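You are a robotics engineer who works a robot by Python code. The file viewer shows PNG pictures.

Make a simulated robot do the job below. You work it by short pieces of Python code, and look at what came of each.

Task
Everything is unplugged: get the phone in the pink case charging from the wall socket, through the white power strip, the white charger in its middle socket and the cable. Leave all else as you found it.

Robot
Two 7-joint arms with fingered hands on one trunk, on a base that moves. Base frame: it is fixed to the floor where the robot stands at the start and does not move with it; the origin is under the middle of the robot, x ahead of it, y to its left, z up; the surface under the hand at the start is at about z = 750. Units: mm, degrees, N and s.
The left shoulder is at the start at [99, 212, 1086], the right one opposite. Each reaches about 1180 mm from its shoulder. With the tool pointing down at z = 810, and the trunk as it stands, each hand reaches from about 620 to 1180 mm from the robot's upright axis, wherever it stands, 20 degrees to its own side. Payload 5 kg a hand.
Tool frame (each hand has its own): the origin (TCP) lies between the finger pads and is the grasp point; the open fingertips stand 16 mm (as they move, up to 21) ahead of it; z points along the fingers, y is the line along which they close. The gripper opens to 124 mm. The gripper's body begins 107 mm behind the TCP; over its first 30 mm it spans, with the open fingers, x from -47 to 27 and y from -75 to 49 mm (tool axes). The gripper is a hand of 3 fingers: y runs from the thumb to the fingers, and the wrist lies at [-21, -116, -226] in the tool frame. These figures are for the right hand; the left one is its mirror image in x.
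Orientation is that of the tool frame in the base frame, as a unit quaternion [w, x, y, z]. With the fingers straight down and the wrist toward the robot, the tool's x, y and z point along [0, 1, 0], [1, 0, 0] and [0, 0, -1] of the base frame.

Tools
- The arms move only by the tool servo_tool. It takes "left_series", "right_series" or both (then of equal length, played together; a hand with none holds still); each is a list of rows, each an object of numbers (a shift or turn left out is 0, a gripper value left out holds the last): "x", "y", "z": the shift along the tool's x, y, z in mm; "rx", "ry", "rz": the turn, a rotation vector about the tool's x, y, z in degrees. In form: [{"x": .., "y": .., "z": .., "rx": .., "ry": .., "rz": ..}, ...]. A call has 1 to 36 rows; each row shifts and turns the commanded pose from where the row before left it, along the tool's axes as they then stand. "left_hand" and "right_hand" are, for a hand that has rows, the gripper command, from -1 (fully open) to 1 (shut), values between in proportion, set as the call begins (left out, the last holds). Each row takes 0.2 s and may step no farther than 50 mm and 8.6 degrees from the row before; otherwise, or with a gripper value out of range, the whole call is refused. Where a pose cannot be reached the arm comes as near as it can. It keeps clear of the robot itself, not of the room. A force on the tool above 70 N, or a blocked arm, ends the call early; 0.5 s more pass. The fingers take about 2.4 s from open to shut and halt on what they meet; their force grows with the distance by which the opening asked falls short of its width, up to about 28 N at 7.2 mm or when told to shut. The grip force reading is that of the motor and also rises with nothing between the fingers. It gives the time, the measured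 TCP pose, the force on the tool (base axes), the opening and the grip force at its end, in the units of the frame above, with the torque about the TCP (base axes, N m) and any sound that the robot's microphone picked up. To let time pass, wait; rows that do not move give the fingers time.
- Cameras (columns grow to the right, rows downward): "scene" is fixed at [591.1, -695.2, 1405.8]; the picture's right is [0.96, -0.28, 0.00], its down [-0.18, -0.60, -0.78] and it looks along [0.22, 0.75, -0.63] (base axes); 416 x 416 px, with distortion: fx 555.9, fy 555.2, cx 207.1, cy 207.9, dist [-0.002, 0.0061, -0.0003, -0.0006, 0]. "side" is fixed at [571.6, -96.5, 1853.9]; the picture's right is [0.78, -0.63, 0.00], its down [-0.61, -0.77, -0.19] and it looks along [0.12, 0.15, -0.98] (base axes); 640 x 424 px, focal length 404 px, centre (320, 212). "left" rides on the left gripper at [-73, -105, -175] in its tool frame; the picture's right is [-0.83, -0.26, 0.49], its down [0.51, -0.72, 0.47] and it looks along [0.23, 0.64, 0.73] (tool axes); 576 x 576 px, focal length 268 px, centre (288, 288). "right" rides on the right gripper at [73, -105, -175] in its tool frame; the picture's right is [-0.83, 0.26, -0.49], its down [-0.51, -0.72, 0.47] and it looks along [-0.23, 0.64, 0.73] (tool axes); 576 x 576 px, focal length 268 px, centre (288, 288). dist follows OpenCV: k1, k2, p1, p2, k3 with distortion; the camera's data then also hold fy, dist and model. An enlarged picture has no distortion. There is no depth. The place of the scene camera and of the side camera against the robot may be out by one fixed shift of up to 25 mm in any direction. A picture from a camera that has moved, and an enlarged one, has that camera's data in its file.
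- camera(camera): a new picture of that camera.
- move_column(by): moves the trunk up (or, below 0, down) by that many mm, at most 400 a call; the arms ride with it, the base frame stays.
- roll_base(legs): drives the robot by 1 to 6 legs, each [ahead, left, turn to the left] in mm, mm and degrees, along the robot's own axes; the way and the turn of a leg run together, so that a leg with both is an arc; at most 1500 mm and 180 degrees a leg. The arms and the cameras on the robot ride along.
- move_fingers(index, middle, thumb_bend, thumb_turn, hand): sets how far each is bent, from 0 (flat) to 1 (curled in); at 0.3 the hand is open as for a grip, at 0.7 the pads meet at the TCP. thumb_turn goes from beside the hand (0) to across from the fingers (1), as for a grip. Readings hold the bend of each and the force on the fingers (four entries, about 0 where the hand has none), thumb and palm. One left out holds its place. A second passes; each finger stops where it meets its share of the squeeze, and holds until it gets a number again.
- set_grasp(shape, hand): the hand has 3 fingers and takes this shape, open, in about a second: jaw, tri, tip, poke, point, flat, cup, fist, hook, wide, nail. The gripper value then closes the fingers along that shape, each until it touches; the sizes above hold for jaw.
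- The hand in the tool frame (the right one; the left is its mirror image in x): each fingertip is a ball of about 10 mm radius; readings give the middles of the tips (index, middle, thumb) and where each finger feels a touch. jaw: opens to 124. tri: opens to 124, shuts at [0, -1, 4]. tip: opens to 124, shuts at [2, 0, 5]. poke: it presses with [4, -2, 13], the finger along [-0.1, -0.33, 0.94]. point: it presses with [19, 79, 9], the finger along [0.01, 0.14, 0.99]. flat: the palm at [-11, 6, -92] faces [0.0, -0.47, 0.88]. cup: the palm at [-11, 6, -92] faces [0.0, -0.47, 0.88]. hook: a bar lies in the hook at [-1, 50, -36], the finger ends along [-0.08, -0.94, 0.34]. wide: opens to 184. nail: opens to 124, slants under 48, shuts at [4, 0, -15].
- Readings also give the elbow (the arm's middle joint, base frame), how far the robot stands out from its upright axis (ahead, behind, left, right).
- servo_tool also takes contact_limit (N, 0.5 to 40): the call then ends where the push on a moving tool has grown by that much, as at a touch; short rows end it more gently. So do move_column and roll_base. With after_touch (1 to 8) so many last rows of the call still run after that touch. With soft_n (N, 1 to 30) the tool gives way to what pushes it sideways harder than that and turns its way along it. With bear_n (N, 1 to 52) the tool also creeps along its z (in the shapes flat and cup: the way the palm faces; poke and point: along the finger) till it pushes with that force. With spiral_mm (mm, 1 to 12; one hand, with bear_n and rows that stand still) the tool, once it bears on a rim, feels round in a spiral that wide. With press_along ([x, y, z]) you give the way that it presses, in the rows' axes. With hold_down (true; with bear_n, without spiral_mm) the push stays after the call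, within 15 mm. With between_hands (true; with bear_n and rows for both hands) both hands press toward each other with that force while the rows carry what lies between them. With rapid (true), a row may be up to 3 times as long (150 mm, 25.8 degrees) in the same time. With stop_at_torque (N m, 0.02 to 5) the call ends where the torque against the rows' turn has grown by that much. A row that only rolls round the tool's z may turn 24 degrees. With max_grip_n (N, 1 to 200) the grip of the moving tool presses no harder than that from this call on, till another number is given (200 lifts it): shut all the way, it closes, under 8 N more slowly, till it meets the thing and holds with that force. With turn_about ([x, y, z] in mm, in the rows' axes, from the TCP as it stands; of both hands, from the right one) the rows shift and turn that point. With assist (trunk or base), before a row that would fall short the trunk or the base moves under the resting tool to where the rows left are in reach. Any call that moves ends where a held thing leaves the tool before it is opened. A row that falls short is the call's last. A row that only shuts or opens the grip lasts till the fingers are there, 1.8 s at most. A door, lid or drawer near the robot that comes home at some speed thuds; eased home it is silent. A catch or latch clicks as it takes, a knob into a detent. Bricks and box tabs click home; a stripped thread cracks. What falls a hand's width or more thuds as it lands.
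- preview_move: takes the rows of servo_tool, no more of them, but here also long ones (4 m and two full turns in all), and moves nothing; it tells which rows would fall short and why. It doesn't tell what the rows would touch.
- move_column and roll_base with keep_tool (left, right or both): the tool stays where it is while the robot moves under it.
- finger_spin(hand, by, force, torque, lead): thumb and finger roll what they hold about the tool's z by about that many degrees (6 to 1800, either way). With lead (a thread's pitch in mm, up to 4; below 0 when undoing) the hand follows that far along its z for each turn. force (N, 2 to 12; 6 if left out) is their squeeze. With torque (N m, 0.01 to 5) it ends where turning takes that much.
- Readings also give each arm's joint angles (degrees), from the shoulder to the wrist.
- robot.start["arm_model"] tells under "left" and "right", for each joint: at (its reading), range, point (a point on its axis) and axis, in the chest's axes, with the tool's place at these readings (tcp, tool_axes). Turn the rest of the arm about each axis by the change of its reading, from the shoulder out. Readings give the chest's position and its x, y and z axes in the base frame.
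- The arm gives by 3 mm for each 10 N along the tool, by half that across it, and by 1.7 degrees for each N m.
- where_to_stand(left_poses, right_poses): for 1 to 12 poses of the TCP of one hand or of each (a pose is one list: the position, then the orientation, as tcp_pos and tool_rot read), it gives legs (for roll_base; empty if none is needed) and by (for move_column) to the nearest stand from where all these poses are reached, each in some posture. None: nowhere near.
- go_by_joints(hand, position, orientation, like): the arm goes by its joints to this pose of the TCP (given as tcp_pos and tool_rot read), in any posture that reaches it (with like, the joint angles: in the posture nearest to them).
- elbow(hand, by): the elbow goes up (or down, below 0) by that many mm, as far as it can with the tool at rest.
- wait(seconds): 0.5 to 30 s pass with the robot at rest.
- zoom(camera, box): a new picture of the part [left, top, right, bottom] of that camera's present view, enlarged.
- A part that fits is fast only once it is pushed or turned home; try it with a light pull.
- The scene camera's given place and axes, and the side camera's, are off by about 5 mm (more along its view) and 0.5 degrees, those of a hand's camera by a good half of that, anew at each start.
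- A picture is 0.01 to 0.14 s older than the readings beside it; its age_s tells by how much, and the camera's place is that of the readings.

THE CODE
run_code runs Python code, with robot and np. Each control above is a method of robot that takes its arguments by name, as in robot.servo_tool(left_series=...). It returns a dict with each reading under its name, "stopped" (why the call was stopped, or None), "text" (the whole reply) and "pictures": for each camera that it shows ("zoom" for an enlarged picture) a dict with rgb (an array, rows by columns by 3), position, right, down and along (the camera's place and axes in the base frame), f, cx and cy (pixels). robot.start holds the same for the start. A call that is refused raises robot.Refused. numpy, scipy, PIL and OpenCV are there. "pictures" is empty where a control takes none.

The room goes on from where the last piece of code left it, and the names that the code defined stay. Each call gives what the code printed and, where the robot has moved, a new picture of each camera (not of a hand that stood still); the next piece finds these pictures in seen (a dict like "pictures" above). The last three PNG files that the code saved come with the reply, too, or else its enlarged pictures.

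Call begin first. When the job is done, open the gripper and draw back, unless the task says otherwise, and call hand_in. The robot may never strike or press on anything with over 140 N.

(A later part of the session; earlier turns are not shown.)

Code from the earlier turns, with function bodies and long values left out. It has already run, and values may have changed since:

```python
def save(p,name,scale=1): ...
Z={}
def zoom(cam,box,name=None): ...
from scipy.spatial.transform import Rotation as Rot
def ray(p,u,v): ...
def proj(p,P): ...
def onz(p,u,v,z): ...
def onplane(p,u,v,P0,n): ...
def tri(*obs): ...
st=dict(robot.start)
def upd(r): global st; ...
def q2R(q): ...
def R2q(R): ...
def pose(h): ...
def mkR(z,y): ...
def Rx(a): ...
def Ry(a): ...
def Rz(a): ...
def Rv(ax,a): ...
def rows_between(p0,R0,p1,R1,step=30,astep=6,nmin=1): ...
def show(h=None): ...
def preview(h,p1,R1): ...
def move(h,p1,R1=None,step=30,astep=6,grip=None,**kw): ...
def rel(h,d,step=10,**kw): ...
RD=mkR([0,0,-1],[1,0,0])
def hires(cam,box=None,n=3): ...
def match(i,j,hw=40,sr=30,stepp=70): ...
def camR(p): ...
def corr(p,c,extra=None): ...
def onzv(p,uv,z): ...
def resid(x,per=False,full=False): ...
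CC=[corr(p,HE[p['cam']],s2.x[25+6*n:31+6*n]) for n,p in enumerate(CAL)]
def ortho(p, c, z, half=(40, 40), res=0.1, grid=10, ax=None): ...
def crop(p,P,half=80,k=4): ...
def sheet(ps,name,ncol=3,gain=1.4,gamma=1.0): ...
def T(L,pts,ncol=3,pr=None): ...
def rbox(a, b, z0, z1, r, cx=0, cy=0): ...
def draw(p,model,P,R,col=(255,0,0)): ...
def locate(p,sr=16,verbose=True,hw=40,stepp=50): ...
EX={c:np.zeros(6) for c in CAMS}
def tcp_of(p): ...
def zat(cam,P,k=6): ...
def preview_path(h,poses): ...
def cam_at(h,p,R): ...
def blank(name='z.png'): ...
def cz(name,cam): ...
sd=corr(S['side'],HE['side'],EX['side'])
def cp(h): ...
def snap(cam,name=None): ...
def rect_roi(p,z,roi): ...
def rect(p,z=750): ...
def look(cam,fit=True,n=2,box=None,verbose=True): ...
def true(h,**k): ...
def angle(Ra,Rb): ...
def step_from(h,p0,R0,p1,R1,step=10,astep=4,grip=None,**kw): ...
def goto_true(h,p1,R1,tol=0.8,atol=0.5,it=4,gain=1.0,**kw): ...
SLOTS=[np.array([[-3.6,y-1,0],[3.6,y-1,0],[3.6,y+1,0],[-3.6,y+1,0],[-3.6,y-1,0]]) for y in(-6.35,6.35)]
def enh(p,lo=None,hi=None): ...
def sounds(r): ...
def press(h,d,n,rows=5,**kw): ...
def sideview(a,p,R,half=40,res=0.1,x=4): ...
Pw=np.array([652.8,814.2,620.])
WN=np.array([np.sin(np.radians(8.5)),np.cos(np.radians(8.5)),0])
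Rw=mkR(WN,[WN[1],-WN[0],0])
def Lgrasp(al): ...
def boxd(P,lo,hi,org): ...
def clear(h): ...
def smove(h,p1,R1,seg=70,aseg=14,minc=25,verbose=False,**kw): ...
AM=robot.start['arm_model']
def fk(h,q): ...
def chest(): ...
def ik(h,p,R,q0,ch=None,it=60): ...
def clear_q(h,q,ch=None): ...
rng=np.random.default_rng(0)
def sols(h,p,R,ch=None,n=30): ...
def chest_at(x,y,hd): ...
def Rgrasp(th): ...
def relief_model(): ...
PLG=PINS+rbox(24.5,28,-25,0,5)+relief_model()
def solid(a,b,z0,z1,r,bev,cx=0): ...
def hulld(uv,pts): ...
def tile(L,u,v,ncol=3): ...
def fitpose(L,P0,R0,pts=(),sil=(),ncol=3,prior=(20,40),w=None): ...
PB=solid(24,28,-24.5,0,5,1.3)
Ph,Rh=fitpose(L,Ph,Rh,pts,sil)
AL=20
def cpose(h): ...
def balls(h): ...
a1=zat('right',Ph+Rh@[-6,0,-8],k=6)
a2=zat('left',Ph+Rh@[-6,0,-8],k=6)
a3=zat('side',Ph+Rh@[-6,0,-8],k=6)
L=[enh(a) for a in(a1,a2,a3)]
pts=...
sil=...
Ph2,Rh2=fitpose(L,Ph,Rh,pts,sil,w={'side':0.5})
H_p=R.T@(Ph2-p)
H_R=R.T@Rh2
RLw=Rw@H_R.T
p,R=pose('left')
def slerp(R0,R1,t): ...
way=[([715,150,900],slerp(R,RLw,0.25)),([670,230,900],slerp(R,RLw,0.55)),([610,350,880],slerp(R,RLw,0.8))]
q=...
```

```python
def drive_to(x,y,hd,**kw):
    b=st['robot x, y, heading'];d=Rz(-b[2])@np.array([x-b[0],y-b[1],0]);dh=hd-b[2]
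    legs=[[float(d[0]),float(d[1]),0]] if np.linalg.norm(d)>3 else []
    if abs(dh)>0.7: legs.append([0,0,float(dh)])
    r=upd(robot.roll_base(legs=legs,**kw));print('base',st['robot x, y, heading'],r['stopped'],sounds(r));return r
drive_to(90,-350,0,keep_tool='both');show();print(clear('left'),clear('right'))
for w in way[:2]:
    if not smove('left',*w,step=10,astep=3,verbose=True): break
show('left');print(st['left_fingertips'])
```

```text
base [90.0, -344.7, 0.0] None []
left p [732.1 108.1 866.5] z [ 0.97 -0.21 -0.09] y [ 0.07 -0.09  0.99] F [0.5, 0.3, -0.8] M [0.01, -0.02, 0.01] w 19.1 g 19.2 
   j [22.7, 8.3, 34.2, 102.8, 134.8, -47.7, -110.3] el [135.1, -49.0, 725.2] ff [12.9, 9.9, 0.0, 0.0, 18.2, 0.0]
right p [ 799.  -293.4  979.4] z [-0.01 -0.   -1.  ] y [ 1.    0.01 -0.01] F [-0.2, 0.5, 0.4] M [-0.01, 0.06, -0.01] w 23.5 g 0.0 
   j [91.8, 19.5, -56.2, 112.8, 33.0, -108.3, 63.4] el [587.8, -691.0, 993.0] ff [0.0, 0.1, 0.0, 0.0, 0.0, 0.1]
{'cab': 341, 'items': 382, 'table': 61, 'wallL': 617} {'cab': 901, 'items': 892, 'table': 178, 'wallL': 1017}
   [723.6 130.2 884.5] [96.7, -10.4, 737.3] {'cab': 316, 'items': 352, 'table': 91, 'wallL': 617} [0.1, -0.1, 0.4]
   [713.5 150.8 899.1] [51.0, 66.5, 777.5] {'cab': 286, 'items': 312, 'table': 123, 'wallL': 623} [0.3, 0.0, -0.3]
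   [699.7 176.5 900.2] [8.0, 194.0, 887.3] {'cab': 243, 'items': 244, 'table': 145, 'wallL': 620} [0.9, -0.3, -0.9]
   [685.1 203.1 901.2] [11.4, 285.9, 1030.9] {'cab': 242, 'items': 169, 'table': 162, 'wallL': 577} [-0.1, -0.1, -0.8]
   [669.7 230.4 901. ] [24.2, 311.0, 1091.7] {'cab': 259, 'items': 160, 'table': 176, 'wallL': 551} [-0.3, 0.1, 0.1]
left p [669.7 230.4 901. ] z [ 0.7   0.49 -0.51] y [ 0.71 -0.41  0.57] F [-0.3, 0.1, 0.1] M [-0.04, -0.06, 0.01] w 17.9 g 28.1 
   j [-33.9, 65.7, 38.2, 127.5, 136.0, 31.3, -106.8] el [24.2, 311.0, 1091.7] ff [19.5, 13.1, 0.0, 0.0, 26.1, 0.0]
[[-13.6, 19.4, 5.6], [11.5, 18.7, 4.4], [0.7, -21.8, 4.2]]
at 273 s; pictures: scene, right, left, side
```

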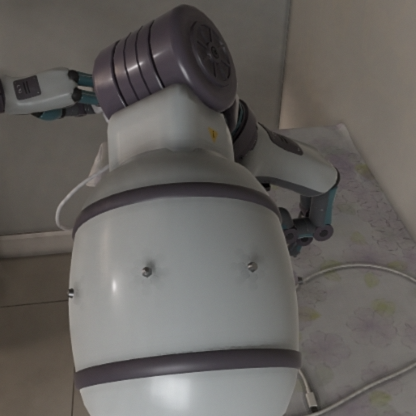

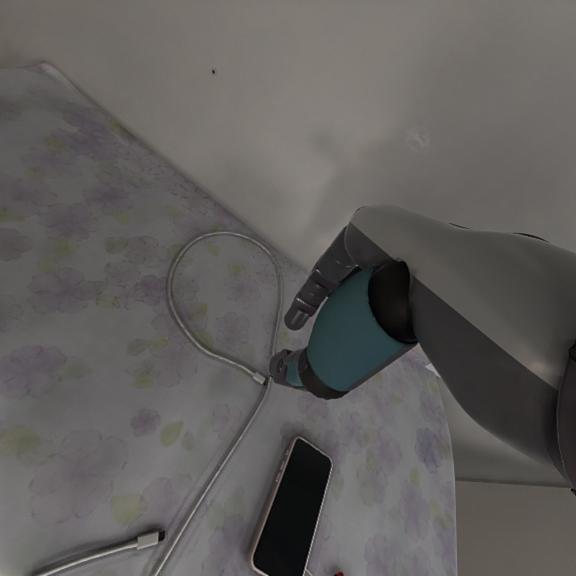

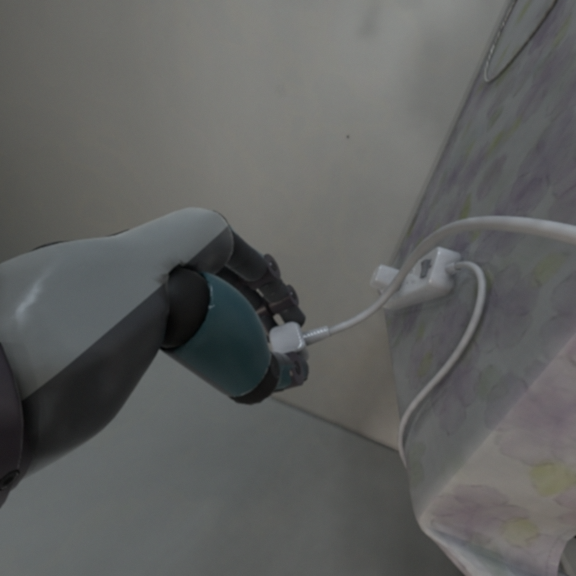

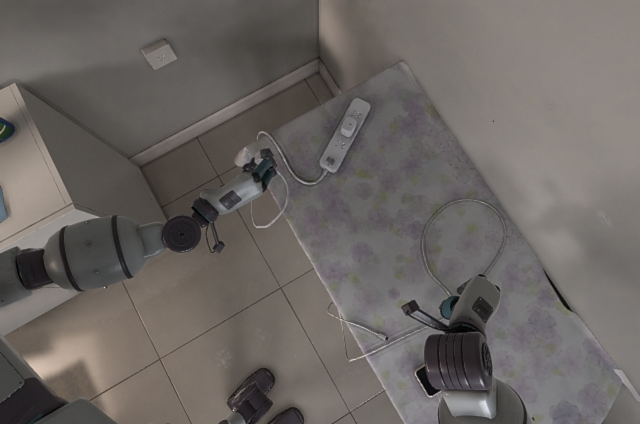

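```python
ok=smove('left',*way[2],step=10,astep=3,verbose=True)
if ok:
    drive_to(250,-345,20,keep_tool='both');print(clear('left'),clear('right'))
show();print(st['left_fingertips'])
```

```text
[640.9 288.4 890.3] [16.3, 310.3, 1127.9] {'cab': 265, 'items': 178, 'table': 191, 'wallL': 552} [-0.4, -0.1, 0.1]
   [610.2 349.8 880.4] [14.5, 315.6, 1154.5] {'cab': 262, 'items': 171, 'table': 206, 'wallL': 548} [-0.1, 0.4, -0.1]
base [252.4, -350.8, 17.1] None []
{'cab': 271, 'items': 192, 'table': 208, 'wallL': 573} {'cab': 901, 'items': 892, 'table': 276, 'wallL': 1018}
left p [607.4 350.6 880.6] z [ 0.41  0.78 -0.47] y [ 0.91 -0.33  0.25] F [0.5, -0.1, -0.2] M [-0.03, 0.01, -0.03] w 18.0 g 27.5 
   j [-51.2, 69.6, 49.2, 133.1, 147.3, 36.7, -131.8] el [3.7, 273.9, 1151.2] ff [19.8, 11.3, 0.0, 0.0, 26.6, 0.0]
right p [ 800.2 -292.3  979.1] z [-0.  0. -1.] y [ 1.    0.02 -0.  ] F [-0.6, -0.1, -0.1] M [0.02, 0.0, 0.01] w 23.5 g 0.1 
   j [102.3, 44.4, -69.4, 143.3, 50.4, -115.2, 99.0] el [821.8, -723.0, 1091.2] ff [0.0, 0.0, 0.0, 0.1, 0.0, 0.0]
[[-13.6, 19.4, 5.6], [13.8, 17.8, 4.5], [0.7, -21.8, 4.2]]
at 283 s; pictures: scene, left, side
```

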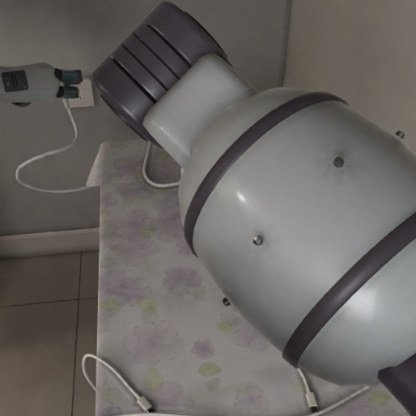

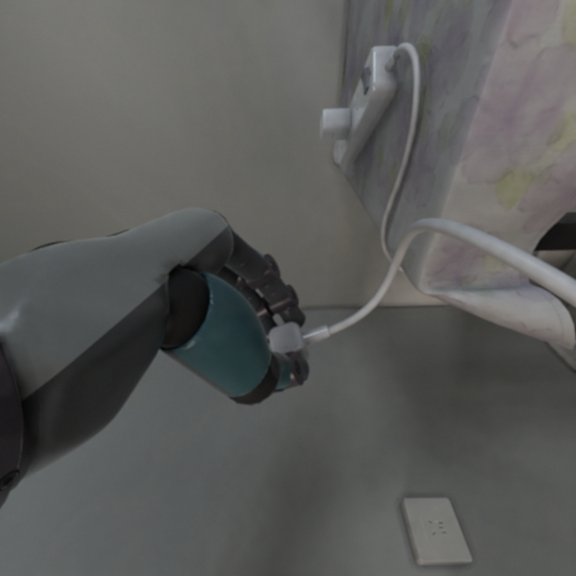

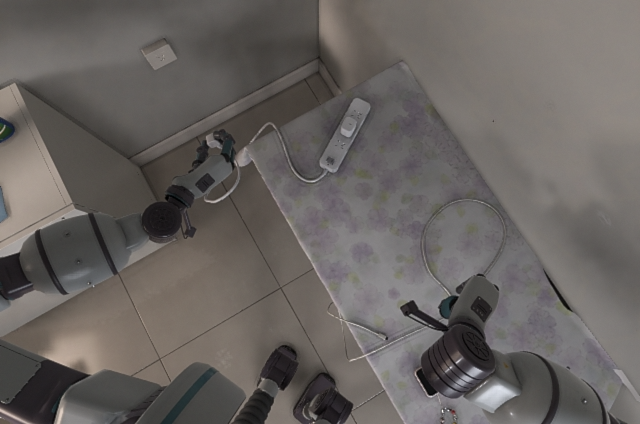

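```python
def tcp_for(Pobj,Robj,Hp,HR):
    R=Robj@HR.T;return np.array(Pobj)-R@Hp,R
pA,RA=tcp_for(Pw-WN*140+[0,0,30],Rw,H_p,H_R)
way=[([610,500,800],RA),(pA,RA)]
print(preview_path('left',way+[tcp_for(Pw,Rw,H_p,H_R)]))
WV=[]
for w in way:
    if not smove('left',*w,step=12,astep=3,verbose=True): break
    upd(robot.wait(seconds=0.5));EX['left']=np.zeros(6);WV.append(zat('left',Pw+[0,0,8],k=4 if len(WV) else 6))
show('left');print(st['left_fingertips'])
sheet([enh(a) for a in WV],'a.png',gain=1)
```

```text
every row is in reach
left fingertips at the last pose, as now bent (base frame): [[668.0, 794.0, 608.0], [669.0, 802.0, 632.0], [628.0, 804.0, 620.0]]
   [608.3 400.7 853.9] [34.6, 293.9, 1154.0] {'cab': 246, 'items': 170, 'table': 192, 'wallL': 543} [-0.5, -0.7, -1.5]
   [611.  450.1 825.9] [60.7, 308.2, 1149.6] {'cab': 220, 'items': 153, 'table': 174, 'wallL': 516} [0.4, 0.2, -0.5]
   [611.7 500.3 799.1] [103.1, 326.9, 1158.1] {'cab': 202, 'items': 142, 'table': 163, 'wallL': 484} [0.3, 0.5, -1.6]
   [615.6 539.4 762.9] [146.6, 340.4, 1164.7] {'cab': 179, 'items': 135, 'table': 164, 'wallL': 451} [0.3, -0.4, -0.8]
   [620.  578.3 725.7] [204.3, 353.9, 1178.6] {'cab': 166, 'items': 143, 'table': 168, 'wallL': 415} [0.8, -0.6, -0.1]
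   [624.4 617.6 689.6] [273.1, 357.4, 1173.6] {'cab': 160, 'items': 167, 'table': 174, 'wallL': 375} [-0.3, -0.3, -0.5]
   [627.8 656.6 651.5] [334.4, 349.4, 1148.7] {'cab': 160, 'items': 197, 'table': 190, 'wallL': 338} [-0.1, -0.4, -0.6]
left p [627.3 658.2 651.6] z [ 0.16  0.93 -0.33] y [ 0.98 -0.17 -0.01] F [-1.0, -0.5, -1.2] M [-0.03, -0.01, -0.04] w 16.9 g 20.1 
   j [-62.5, 113.4, 21.0, 75.1, 137.2, 51.8, -83.2] el [333.2, 351.4, 1148.0] ff [11.4, 9.6, 0.0, 0.0, 19.4, 0.0]
[[-13.2, 18.2, 5.2], [13.8, 17.8, 4.5], [0.7, -21.8, 4.2]]
at 294 s; pictures: scene, left, side, a.png
```

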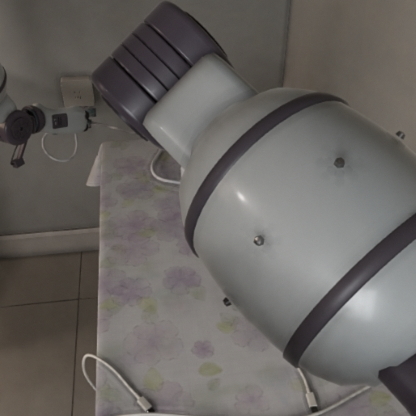

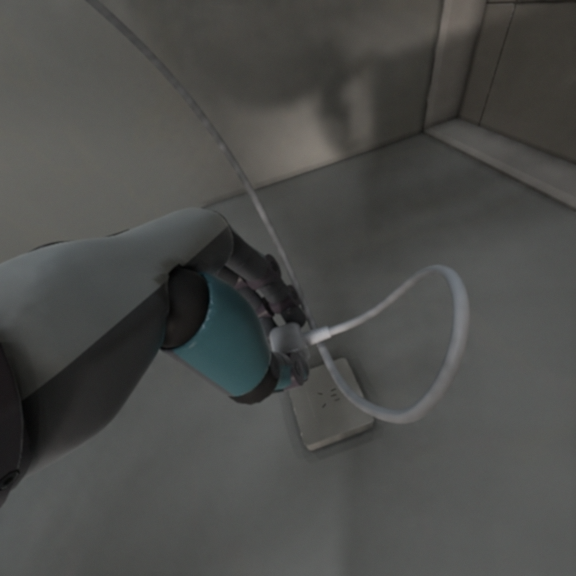

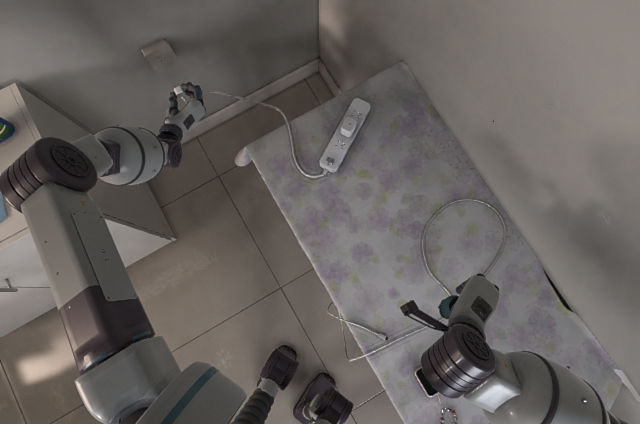

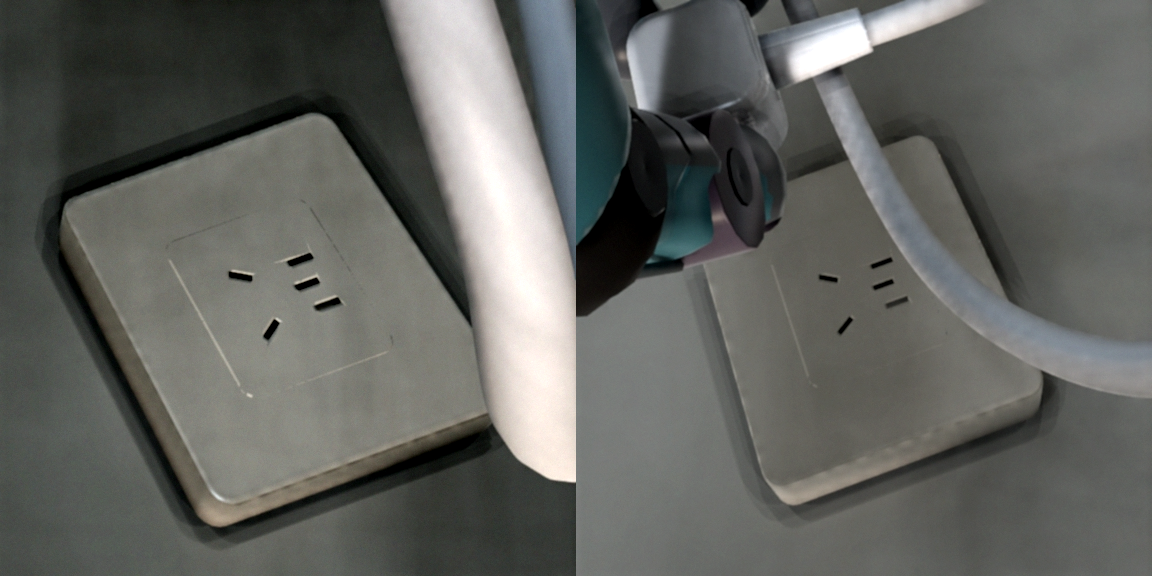

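```python
sd2=CC[15]
def fl(u,v): return onz(sd,u/2.4,v/2.4,0)
for a,b in(((388,497),(525,424)),((510,789),(752,645)),((480,340),(845,1010)),((286,655),(455,1010))):
    d=fl(*b)-fl(*a);print(np.degrees(np.arctan2(d[1],d[0])))
print(T(WV,[(300,259),(881,263)],pr='slot far'),T(WV,[(328,302),(897,301)],pr='slot near'),T(WV,[(307,282),(882,284)],pr='earth'))
T(WV,[(241,274),(828,278)],pr='slant far');T(WV,[(272,329),(846,324)],pr='slant near')
print(tri((WV[0],307,282),(WV[1],882-576,284),(cz('l_wall','left'),322,490),(cz('s_wall','scene'),196,219),(cz('t_wall','side'),304,241)))
p,R=cpose('left');Pn=p+R@H_p;Rn=R@H_R
a2=zat('left',Pn+Rn@[-6,0,-8],k=6);a3=zat('side',Pn,k=6);a4=zat('scene',Pn,k=6)
L=[enh(Z['plug_inhand0']),enh(a2),enh(crop(a3,Pn,half=72,k=4))]
sheet(L+[draw(L[0],PLG,Ph2,Rh2),draw(L[1],PLG,Pn,Rn),draw(L[2],PLG,Pn,Rn)],'a.png',gain=1)
```

```text
-9.109803776868699
-8.053215594715702
-98.79987411919821
-98.65275075629151
slot far [659.32 813.99 620.49] [0.14 0.14]
slot near [646.85 815.37 620.26] [0.12 0.12]
earth [652.88 813.89 622.64] [0.03 0.03]
[659.32 813.99 620.49] [646.85 815.37 620.26] [652.88 813.89 622.64]
slant far [660.33 812.99 637.81] [0.02 0.02]
slant near [645.87 816.48 637.53] [0.37 0.37]
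(array([652.8 , 813.73, 622.61]), array([0.1 , 0.04, 1.54, 0.91, 0.68]))
at 294 s; pictures: a.png
```

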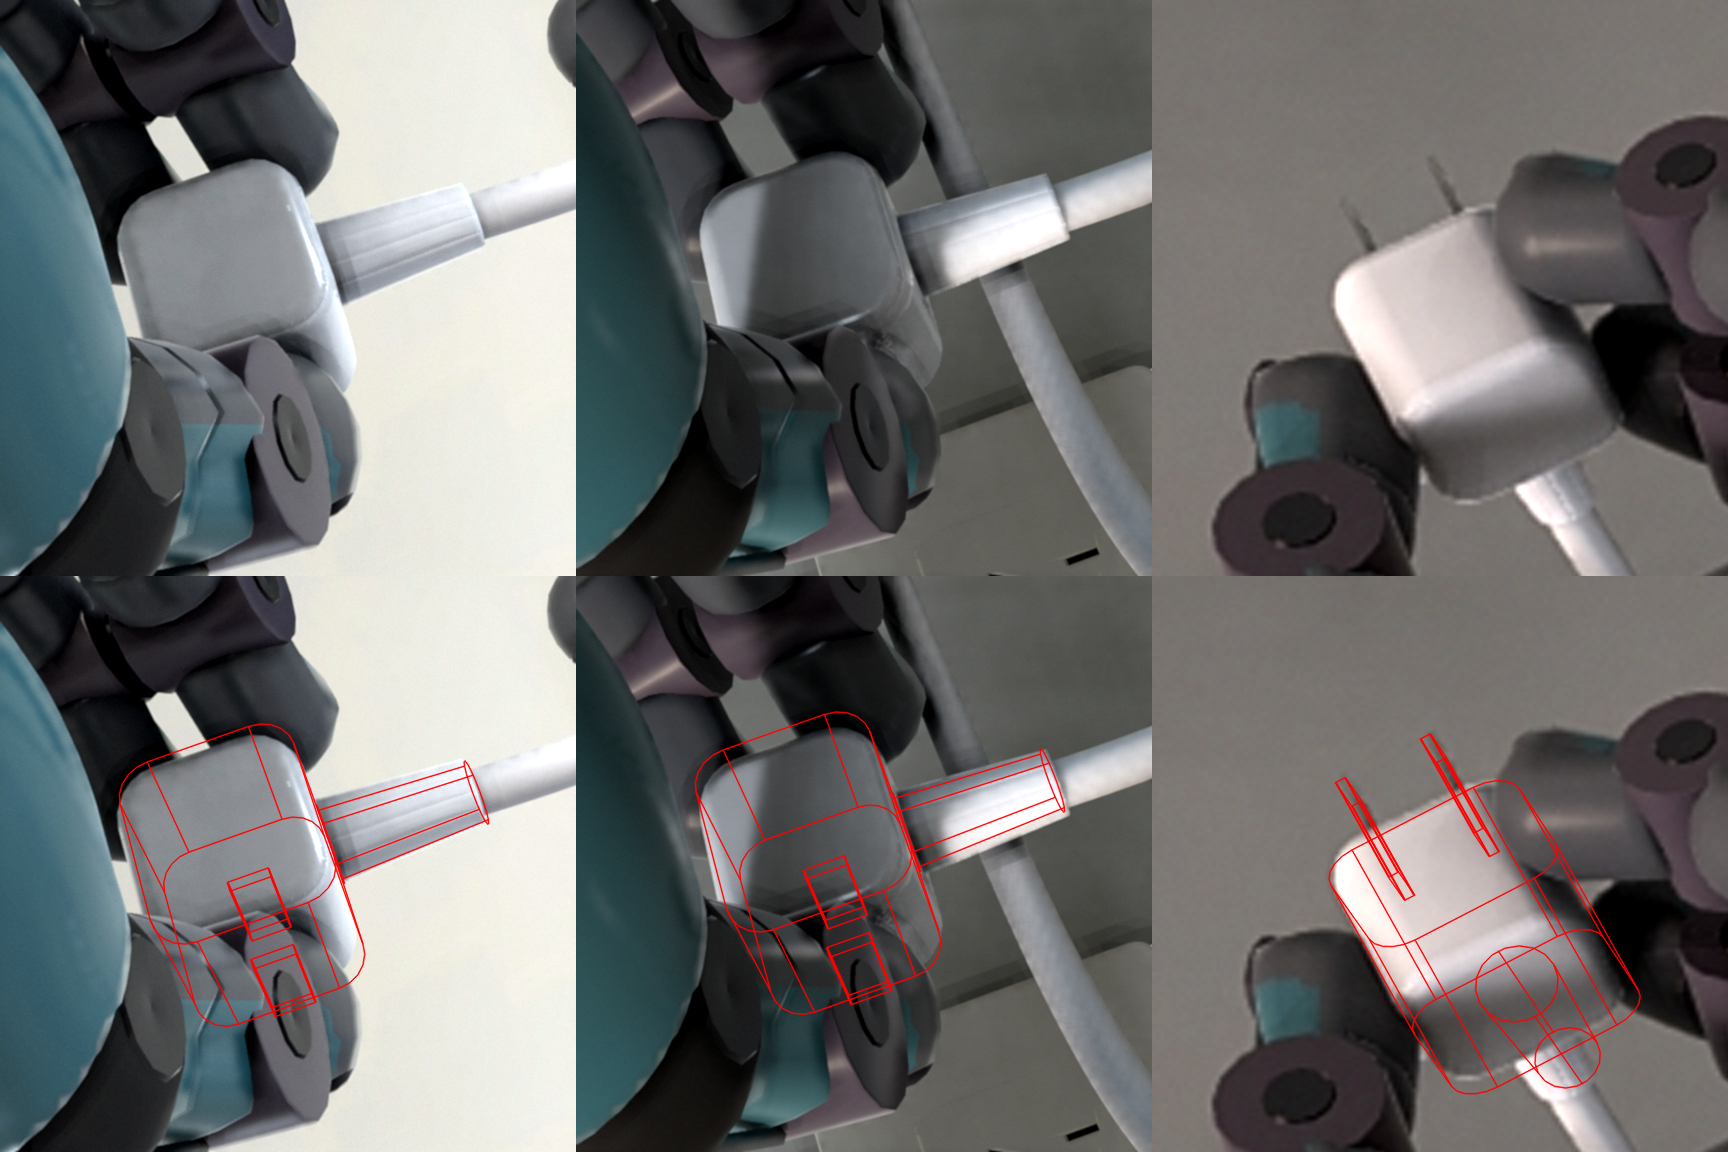

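```python
pts=[((0,-6.35,16),(1345,200)),((0,6.35,16),(1431,157)),((-33.5,0,-12.6),(1057,207))]
sil=[(PB,[(700,232),(770,170),(835,152),(880,172),(902,212),(942,352),(720,318),(716,192)]),(PB,[(1334,297),(1410,237),(1460,498),(1545,475),(1620,415),(1375,385)])]
Pn,Rn=fitpose(L,Pn,Rn,pts,sil,w={'side':0.6},prior=(5,3))
H_p=R.T@(Pn-p);H_R=R.T@Rn;print(H_p,H_R)
Pw=np.array([653.05,814.3,620.4]);WN=np.array([np.sin(np.radians(8.6)),np.cos(np.radians(8.6)),0]);Rw=mkR(WN,[WN[1],-WN[0],0])
def goto_cam(h,p1,R1,it=3,tol=1.0,**kw):
    for i in range(it+1):
        p,R=cpose(h);e=p1-p;print(' err',e,round(angle(R,R1),2))
        if (np.linalg.norm(e)<tol and angle(R,R1)<0.6) or i==it: break
        if step_from(h,p,R,p1,R1,**kw)['stopped']: break
        upd(robot.wait(seconds=0.5))
    return p,R
smove('left',*tcp_for(Pw-WN*60,Rw,H_p,H_R),step=8,verbose=True)
p,R=goto_cam('left',*tcp_for(Pw-WN*28,Rw,H_p,H_R),step=5)
WALL=SLOTS+rbox(86,86,0,0,4,9.5,0)[:1]
def wallviews():
    p,R=cpose('left');Pn=p+R@H_p;Rn=R@H_R
    a2=zat('left',Pw,k=3);a3=zat('side',Pw-WN*12,k=6);a4=zat('scene',Pw-WN*12,k=6)
    L=[enh(a2),enh(crop(a3,Pw-WN*15,half=72,k=4)),enh(crop(a4,Pw-WN*15,half=96,k=3))]
    sheet(L+[draw(draw(a,PLG,Pn,Rn),WALL,Pw,Rw,(0,255,0)) for a in L],'a.png',gain=1);return L,Pn,Rn
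L,Pn,Rn=wallviews();show('left');print(st['left_fingertips'])
```

```text
fit [ 0.62  1.64 -0.33 -0.04 -0.07 -0.82] rms 0.66 max 1.62
[ 3.94  0.3  19.5 ] [[ 0.94  0.01  0.33]
 [-0.01  1.   -0.02]
 [-0.33  0.01  0.94]]
   [633.6 697.5 638.6] [389.2, 338.6, 1129.1] {'cab': 171, 'items': 224, 'table': 196, 'wallL': 297} [0.0, -0.4, -0.2]
   [635.2 706.  636.5] [442.4, 316.2, 1122.3] {'cab': 187, 'items': 248, 'table': 183, 'wallL': 289} [-0.4, -0.2, -1.2]
 err [ 10.92  63.52 -13.64] 0.4
 err [  8.86  62.46 -14.12] 0.44
 err [  9.07  62.45 -13.98] 0.44
 err [  8.71  61.09 -15.08] 0.31
left p [635.3 706.9 638.9] z [ 0.16  0.93 -0.33] y [ 0.99 -0.17 -0.01] F [0.2, -0.3, -0.3] M [-0.01, 0.0, 0.0] w 16.0 g 20.0 
   j [-66.8, 128.6, 1.1, 62.4, 147.1, 56.5, -61.9] el [442.7, 318.7, 1123.8] ff [12.3, 9.8, 0.0, 0.1, 20.8, 0.0]
[[-13.8, 18.0, 5.8], [12.8, 18.1, 4.7], [0.7, -21.8, 4.2]]
at 300 s; pictures: scene, left, side, a.png
```

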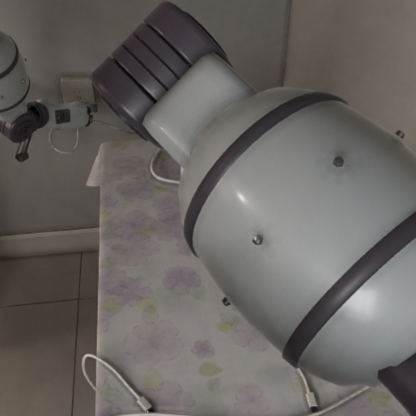

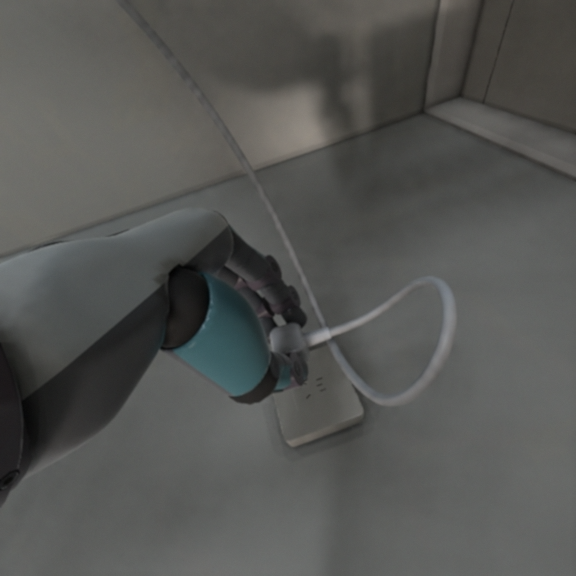

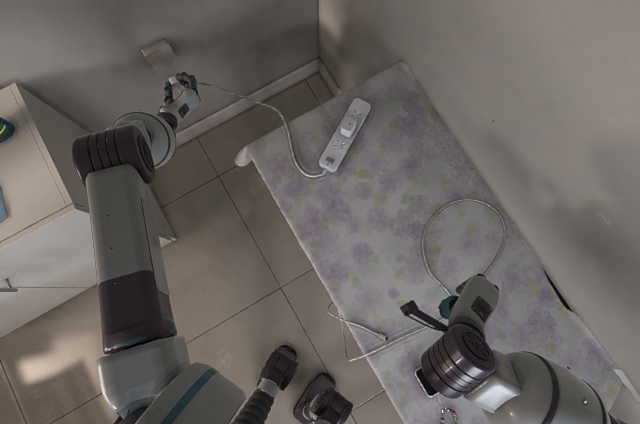

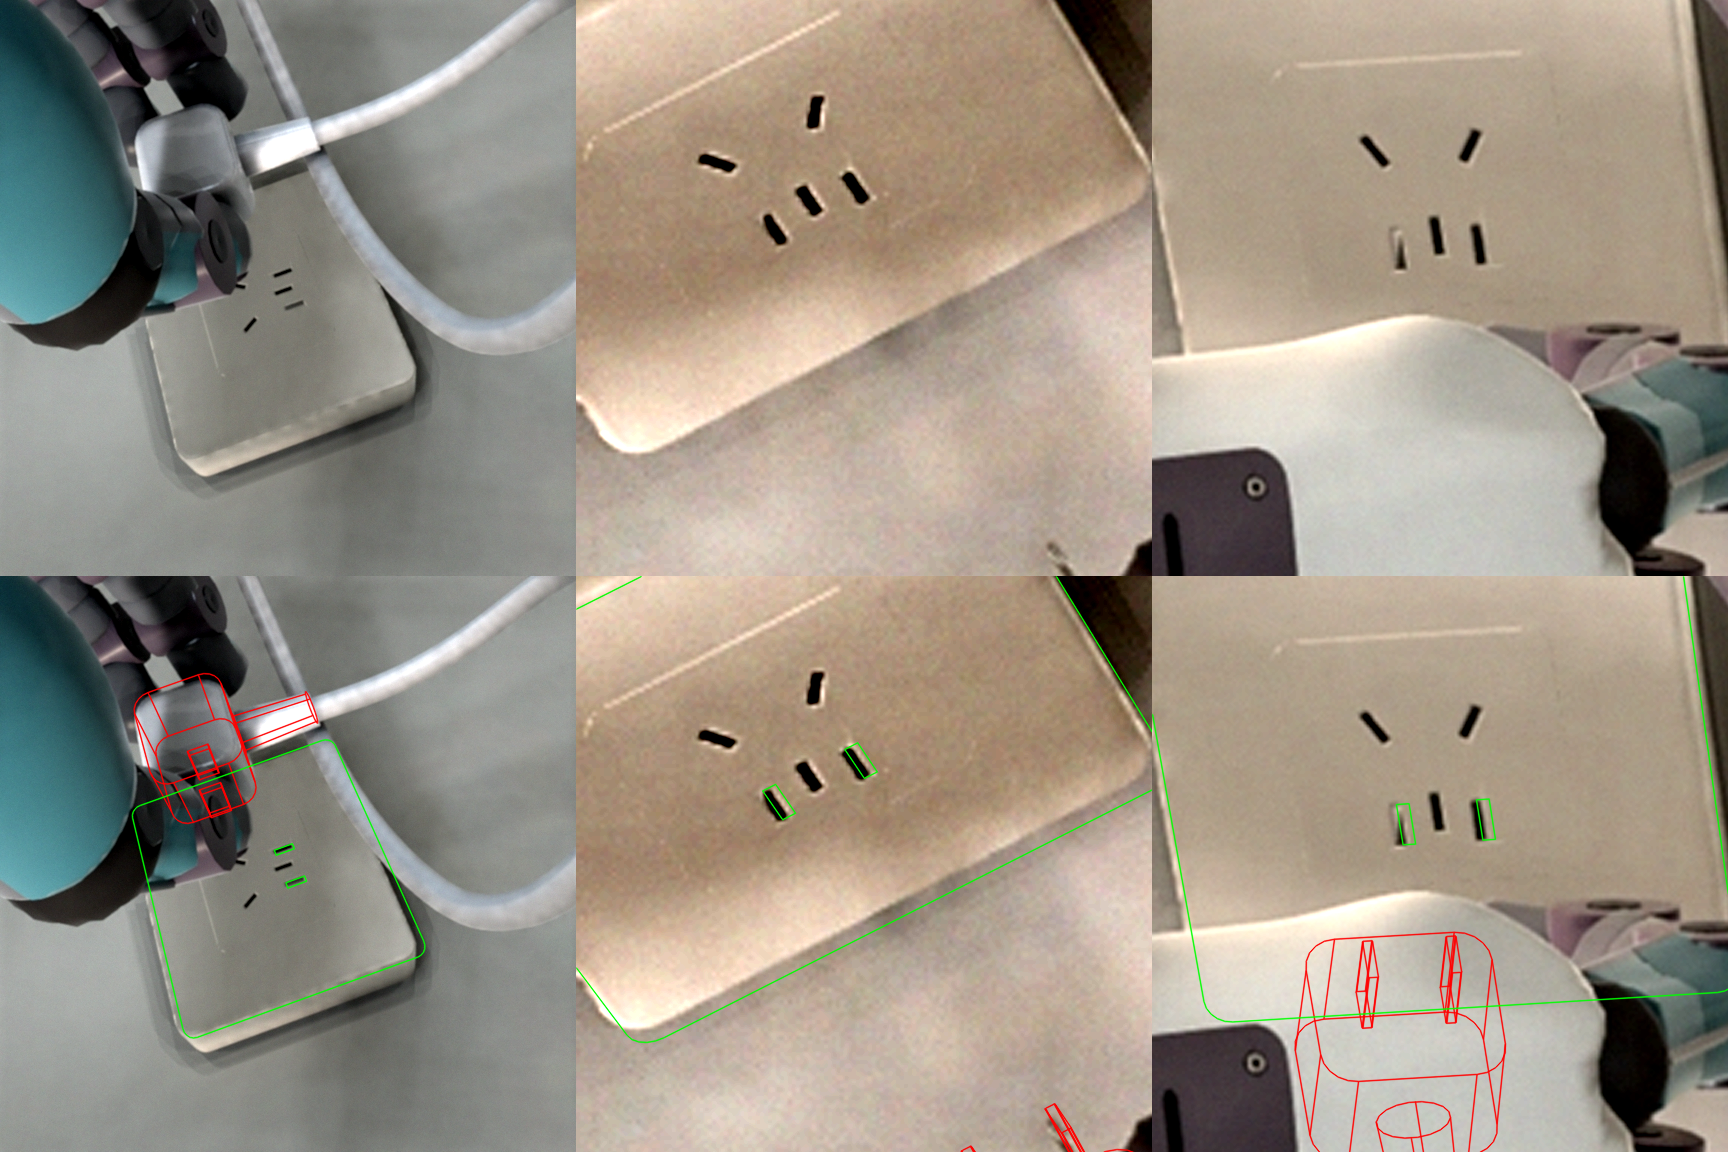

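```python
p,R=pose('left')
r=step_from('left',p,R,p-WN*40+[0,0,10],R,step=8,contact_limit=4)
print([l for l in r['text'].split('\n') if not l.startswith(('right_','left_'))]);print(p,pose('left')[0]);show('left')
pI,RI=tcp_for(Pw,Rw,H_p,H_R)
q=np.array(st['left_joint angles'])
rg=np.array(AM['left']['range'])
for i in range(14):
    q0=np.array([rng.uniform(-40,110),rng.uniform(20,110),rng.uniform(-110,60),rng.uniform(40,90),rng.uniform(60,150),rng.uniform(10,50),rng.uniform(-130,-60)])
    s=ik('left',pI,RI,q0)
    if s is not None: print(s.round(0),*clear_q('left',s))
```

```text
['clock: 302.3', "left joints allow a turn about the tool's z of: [80.0, -10.0]", 'trunk travel left (down, up): [-389.0, 175.0]', 'robot x, y, heading: [252.4, -350.8, 17.2]', 'stands out: [708.0, 274.0, 892.0, 610.0]', 'chest position: [313.5, -329.8, 1206.5]', 'chest axes: [[0.8254, 0.2532, -0.5046], [-0.2933, 0.956, 0.0001], [0.4824, 0.1479, 0.8634]]']
[635.3 706.9 638.9] [628.4 668.5 646.7]
left p [628.4 668.5 646.7] z [ 0.16  0.93 -0.33] y [ 0.99 -0.17 -0.01] F [-0.1, -0.3, -0.3] M [-0.01, 0.04, -0.02] w 15.8 g 27.9 
   j [-61.1, 127.3, -0.4, 71.9, 148.0, 60.4, -67.9] el [433.3, 324.2, 1152.5] ff [16.9, 13.4, 0.0, 0.1, 28.0, 0.0]
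[ 61.  57. -56.  31.  59.  21. -51.] {'cab': 123, 'items': 185, 'table': 220, 'wallL': 199} [310.51 294.64 963.09]
[ 63.  58. -63.  31.  67.  22. -53.] {'cab': 125, 'items': 186, 'table': 220, 'wallL': 199} [313.54 298.31 970.36]
[ 72.  59. -86.  31.  86.  27. -56.] {'cab': 134, 'items': 193, 'table': 220, 'wallL': 199} [328.39 306.61 990.32]
[  78.   59. -105.   31.   98.   30.  -55.] {'cab': 142, 'items': 201, 'table': 218, 'wallL': 199} [ 344.03  309.96 1002.88]
[ 66.  59. -71.  31.  73.  24. -54.] {'cab': 128, 'items': 188, 'table': 220, 'wallL': 199} [318.29 301.31 977.06]
at 302 s; pictures: scene, left, side
```

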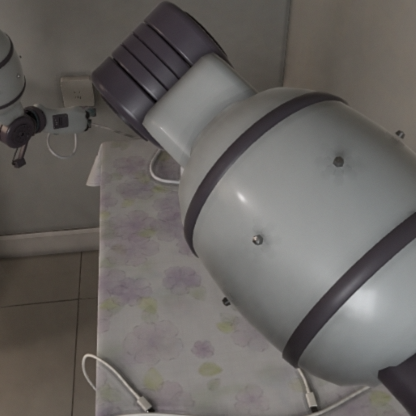

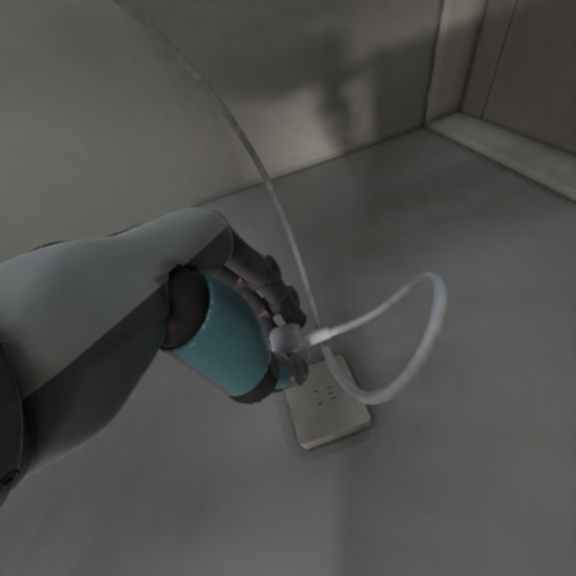

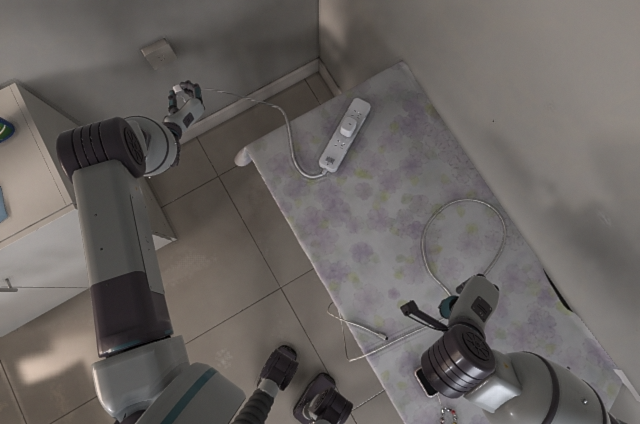

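```python
def nullpath(h,q,sgn,n=200,stepd=4):
    c,CA=chest();p,R,_,_=fk(h,q);pw,Rw_=c+CA@p,CA@R;rg=np.array(AM[h]['range']);out=[];prev=None;q=np.array(q,float)
    for i in range(n):
        pc,Rc_,pts,axs=fk(h,q);J=np.vstack([np.cross(axs,pc-pts).T,300*axs.T])
        v=np.linalg.svd(J)[2][-1]
        if prev is None: v=v*sgn*np.sign(v[0])
        elif v@prev<0: v=-v
        prev=v;q2=q+v*stepd
        if (q2<rg[:,0]+1).any() or (q2>rg[:,1]-1).any(): break
        q2=ik(h,pw,Rw_,q2)
        if q2 is None: break
        q=q2;out.append(q)
    return out
for sg in(1,-1):
    P_=nullpath('left',st['left_joint angles'],sg);print(sg,len(P_))
    for q in P_[::6]+P_[-1:]: print('  ',q.round(0),*clear_q('left',q))
```

```text
1 200
   [-61. 126.   2.  72. 146.  59. -70.] {'cab': 184, 'items': 239, 'table': 185, 'wallL': 326} [ 420.26  330.52 1153.61]
   [-64. 117.  18.  72. 139.  54. -79.] {'cab': 165, 'items': 209, 'table': 197, 'wallL': 326} [ 357.41  346.19 1145.39]
   [-64. 117.  18.  72. 139.  54. -79.] {'cab': 165, 'items': 209, 'table': 197, 'wallL': 326} [ 357.4   346.19 1145.4 ]
   [-64. 117.  18.  72. 139.  54. -79.] {'cab': 165, 'items': 209, 'table': 197, 'wallL': 326} [ 357.4   346.19 1145.4 ]
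   [-64. 117.  18.  72. 139.  54. -79.] {'cab': 165, 'items': 209, 'table': 197, 'wallL': 326} [ 357.4   346.19 1145.4 ]
   [-64. 117.  18.  72. 139.  54. -79.] {'cab': 165, 'items': 209, 'table': 197, 'wallL': 326} [ 357.4   346.19 1145.4 ]
   [-64. 117.  18.  72. 139.  54. -79.] {'cab': 165, 'items': 209, 'table': 197, 'wallL': 326} [ 357.4   346.19 1145.4 ]
   [-64. 117.  18.  72. 139.  54. -79.] {'cab': 165, 'items': 209, 'table': 197, 'wallL': 326} [ 357.4   346.19 1145.4 ]
   [-64. 117.  18.  72. 139.  54. -79.] {'cab': 165, 'items': 209, 'table': 197, 'wallL': 326} [ 357.4   346.19 1145.4 ]
   [-64. 117.  18.  72. 139.  54. -79.] {'cab': 165, 'items': 209, 'table': 197, 'wallL': 326} [ 357.4   346.19 1145.4 ]
   [-64. 117.  18.  72. 139.  54. -79.] {'cab': 165, 'items': 209, 'table': 197, 'wallL': 326} [ 357.4   346.19 1145.4 ]
   [-64. 117.  18.  72. 139.  54. -79.] {'cab': 165, 'items': 209, 'table': 197, 'wallL': 326} [ 357.4   346.19 1145.4 ]
   [-64. 117.  18.  72. 139.  54. -79.] {'cab': 165, 'items': 209, 'table': 197, 'wallL': 326} [ 357.4   346.19 1145.4 ]
   [-64. 117.  18.  72. 139.  54. -79.] {'cab': 165, 'items': 209, 'table': 197, 'wallL': 326} [ 357.4   346.19 1145.4 ]
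   [-64. 117.  18.  72. 139.  54. -79.] {'cab': 165, 'items': 209, 'table': 197, 'wallL': 326} [ 357.4   346.19 1145.4 ]
   [-64. 117.  18.  72. 139.  54. -79.] {'cab': 165, 'items': 209, 'table': 197, 'wallL': 326} [ 357.4   346.19 1145.4 ]
   [-64. 117.  18.  72. 139.  54. -79.] {'cab': 165, 'items': 209, 'table': 197, 'wallL': 326} [ 357.4   346.19 1145.4 ]
   [-64. 117.  18.  72. 139.  54. -79.] {'cab': 165, 'items': 209, 'table': 197, 'wallL': 326} [ 357.4   346.19 1145.4 ]
   [-64. 117.  18.  72. 139.  54. -79.] {'cab': 165, 'items': 209, 'table': 197, 'wallL': 326} [ 357.4   346.19 1145.4 ]
   [-64. 117.  18.  72. 139.  54. -79.] {'cab': 165, 'items': 209, 'table': 197, 'wallL': 326} [ 357.4   346.19 1145.4 ]
   [-64. 117.  18.  72. 139.  54. -79.] {'cab': 165, 'items': 209, 'table': 197, 'wallL': 326} [ 357.4   346.19 1145.4 ]
   [-64. 117.  18.  72. 139.  54. -79.] {'cab': 165, 'items': 209, 'table': 197, 'wallL': 326} [ 357.4   346.19 1145.4 ]
   [-64. 117.  18.  72. 139.  54. -79.] {'cab': 165, 'items': 209, 'table': 197, 'wallL': 326} [ 357.4   346.19 1145.4 ]
   [-64. 117.  18.  72. 139.  54. -79.] {'cab': 165, 'items': 209, 'table': 197, 'wallL': 326} [ 357.4   346.19 1145.4 ]
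   [-64. 117.  18.  72. 139.  54. -79.] {'cab': 165, 'items': 209, 'table': 197, 'wallL': 326} [ 357.4   346.19 1145.4 ]
   [-64. 117.  18.  72. 139.  54. -79.] {'cab': 165, 'items': 209, 'table': 197, 'wallL': 326} [ 357.4   346.19 1145.4 ]
   [-64. 117.  18.  72. 139.  54. -79.] {'cab': 165, 'items': 209, 'table': 197, 'wallL': 326} [ 357.4   346.19 1145.4 ]
   [-64. 117.  18.  72. 139.  54. -79.] {'cab': 165, 'items': 209, 'table': 197, 'wallL': 326} [ 357.4   346.19 1145.4 ]
   [-64. 117.  18.  72. 139.  54. -79.] {'cab': 165, 'items': 209, 'table': 197, 'wallL': 326} [ 357.4   346.19 1145.4 ]
   [-64. 117.  18.  72. 139.  54. -79.] {'cab': 165, 'items': 209, 'table': 197, 'wallL': 326} [ 357.4   346.19 1145.4 ]
   [-64. 117.  18.  72. 139.  54. -79.] {'cab': 165, 'items': 209, 'table': 197, 'wallL': 326} [ 357.4   346.19 1145.4 ]
   [-64. 117.  18.  72. 139.  54. -79.] {'cab': 165, 'items': 209, 'table': 197, 'wallL': 326} [ 357.4   346.19 1145.4 ]
   [-64. 117.  18.  72. 139.  54. -79.] {'cab': 165, 'items': 209, 'table': 197, 'wallL': 326} [ 357.4   346.19 1145.4 ]
   [-64. 117.  18.  72. 139.  54. -79.] {'cab': 165, 'items': 209, 'table': 197, 'wallL': 326} [ 357.4   346.19 1145.4 ]
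   [-64. 117.  18.  72. 139.  54. -79.] {'cab': 165, 'items': 209, 'table': 197, 'wallL': 326} [ 357.4   346.19 1145.4 ]
-1 7
   [-61. 129.  -3.  72. 150.  61. -66.] {'cab': 191, 'items': 250, 'table': 179, 'wallL': 326} [ 444.4   321.61 1152.91]
   [-64. 140. -17.  72. 160.  66. -54.] {'cab': 209, 'items': 276, 'table': 157, 'wallL': 326} [ 513.54  285.36 1136.59]
   [-64. 140. -17.  72. 160.  66. -54.] {'cab': 209, 'items': 276, 'table': 157, 'wallL': 326} [ 513.54  285.36 1136.59]
at 302 s; pictures: none, as the robot has not moved
```

```python
b=st['robot x, y, heading']
c0=np.array([b[0],b[1],0])+Rz(b[2])@np.array([84.9,1,1097.5]);CA0=Rz(b[2])@np.array(robot.start['chest axes']).T
q=np.array(st['left_joint angles'])
for d in(120,80,40,0,-20):
    q=ik('left',pI-WN*d,RI,q,(c0,CA0));print(d,q.round(0),*clear_q('left',q,(c0,CA0)))
smove('right',[900,-400,1060],Ry(-15)@RD);show('right')
r=upd(robot.move_column(by=-140,keep_tool='left'));print(r['stopped'],st['chest position']);show();print(clear('left'),clear('right'))
print(preview_path('left',[(pI+WN*20,RI)]))
```

```text
120 [-36. 123. -10.  83. 144.  58. -72.] {'cab': 177, 'items': 235, 'table': 181, 'wallL': 318} [ 409.88  343.7  1129.31]
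80 [-40. 123.  -8.  75. 142.  54. -67.] {'cab': 176, 'items': 235, 'table': 192, 'wallL': 278} [ 412.67  344.23 1112.42]
40 [-45. 123.  -5.  67. 139.  50. -61.] {'cab': 176, 'items': 237, 'table': 203, 'wallL': 238} [ 417.42  343.65 1090.41]
0 [-51. 124.  -3.  57. 136.  47. -54.] {'cab': 177, 'items': 240, 'table': 210, 'wallL': 199} [ 423.76  341.17 1061.27]
-20 [-55. 125.  -1.  51. 135.  45. -49.] {'cab': 177, 'items': 241, 'table': 212, 'wallL': 178} [ 427.31  338.71 1042.56]
right p [ 896.6 -393.2 1054.3] z [ 0.24 -0.   -0.97] y [ 0.97 -0.    0.24] F [0.2, -0.4, -0.1] M [0.0, 0.02, -0.01] w 23.6 g 0.1 
   j [114.4, 63.7, -74.2, 143.4, 45.2, -100.5, 87.8] el [746.0, -848.2, 1179.8] ff [0.0, 0.0, 0.1, 0.0, 0.0, 0.1]
None [338.4, -323.9, 1075.4]
left p [628.9 668.8 646.8] z [ 0.16  0.93 -0.33] y [ 0.99 -0.17 -0.01] F [-0.2, 0.6, -1.4] M [-0.01, 0.02, 0.0] w 15.7 g 27.7 
   j [-25.5, 125.4, -19.8, 89.1, 144.3, 59.5, -71.3] el [418.3, 335.8, 1152.8] ff [16.9, 13.5, 0.0, 0.0, 27.9, 0.0]
right p [ 900.5 -391.3  867.8] z [ 0.14 -0.03 -0.99] y [0.99 0.01 0.14] F [0.9, -0.1, -0.7] M [-0.01, -0.01, 0.02] w 23.6 g 0.1 
   j [95.3, 58.8, -52.5, 143.7, 40.1, -108.4, 79.4] el [765.6, -825.2, 934.5] ff [0.0, 0.0, 0.1, 0.1, 0.0, 0.1]
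{'cab': 183, 'items': 238, 'table': 185, 'wallL': 326} {'cab': 975, 'items': 993, 'table': 128, 'wallL': 1097}
every row is in reach
left fingertips at the last pose, as now bent (base frame): [[672.0, 812.0, 608.0], [674.0, 819.0, 633.0], [634.0, 821.0, 622.0]]
at 308 s; pictures: scene, right, side
```

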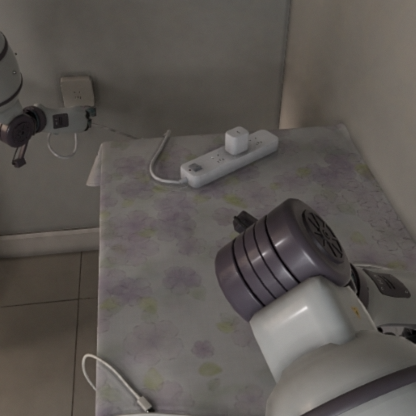

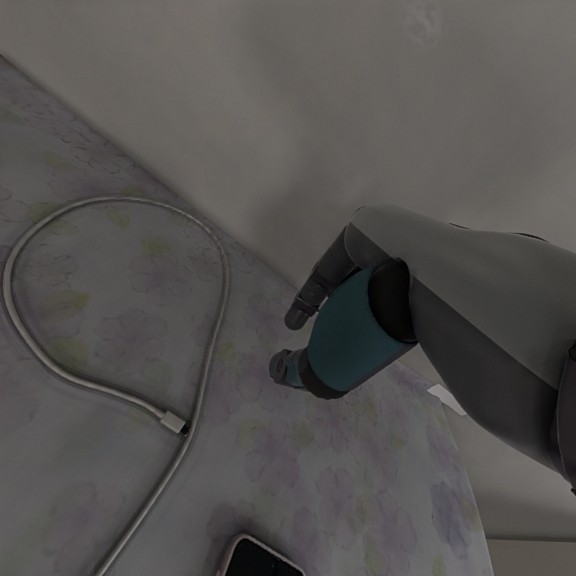

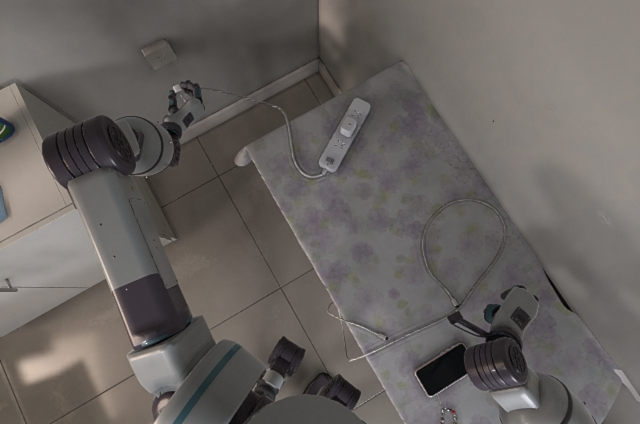

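```python
smove('left',*tcp_for(Pw-WN*60,Rw,H_p,H_R),step=8,verbose=True)
p,R=goto_cam('left',*tcp_for(Pw-WN*28,Rw,H_p,H_R),step=5,contact_limit=4)
WALL=SLOTS+rbox(83,83,0,0,4,9.5,0)[:1]
L,Pn,Rn=wallviews();show('left');print(st['left_fingertips'])
```

```text
[635.4 702.2 635.4] [415.9, 341.0, 1131.4] {'cab': 180, 'items': 236, 'table': 191, 'wallL': 292} [-0.6, -0.1, -0.9]
   [640.4 734.4 624. ] [420.1, 345.1, 1106.0] {'cab': 177, 'items': 237, 'table': 198, 'wallL': 260} [-0.6, -0.9, -0.3]
 err [ 4.85 33.35  0.53] 0.41
 err [-0.   -0.69 -1.69] 0.15
 err [-0.08 -0.05  1.54] 0.49
 err [-1.07  0.29 -1.06] 0.12
left p [644.7 767.4 623.9] z [ 0.15  0.93 -0.33] y [ 0.99 -0.17 -0.01] F [0.0, -0.2, 0.4] M [-0.02, -0.05, -0.03] w 15.1 g 19.5 
   j [-38.0, 123.2, -10.5, 68.2, 138.0, 49.8, -59.6] el [420.7, 347.2, 1085.4] ff [13.9, 10.7, 0.1, 0.0, 21.8, 0.1]
[[-13.7, 17.8, 5.7], [12.4, 17.7, 5.0], [-0.4, -22.7, 4.1]]
at 316 s; pictures: scene, left, side, a.png
```

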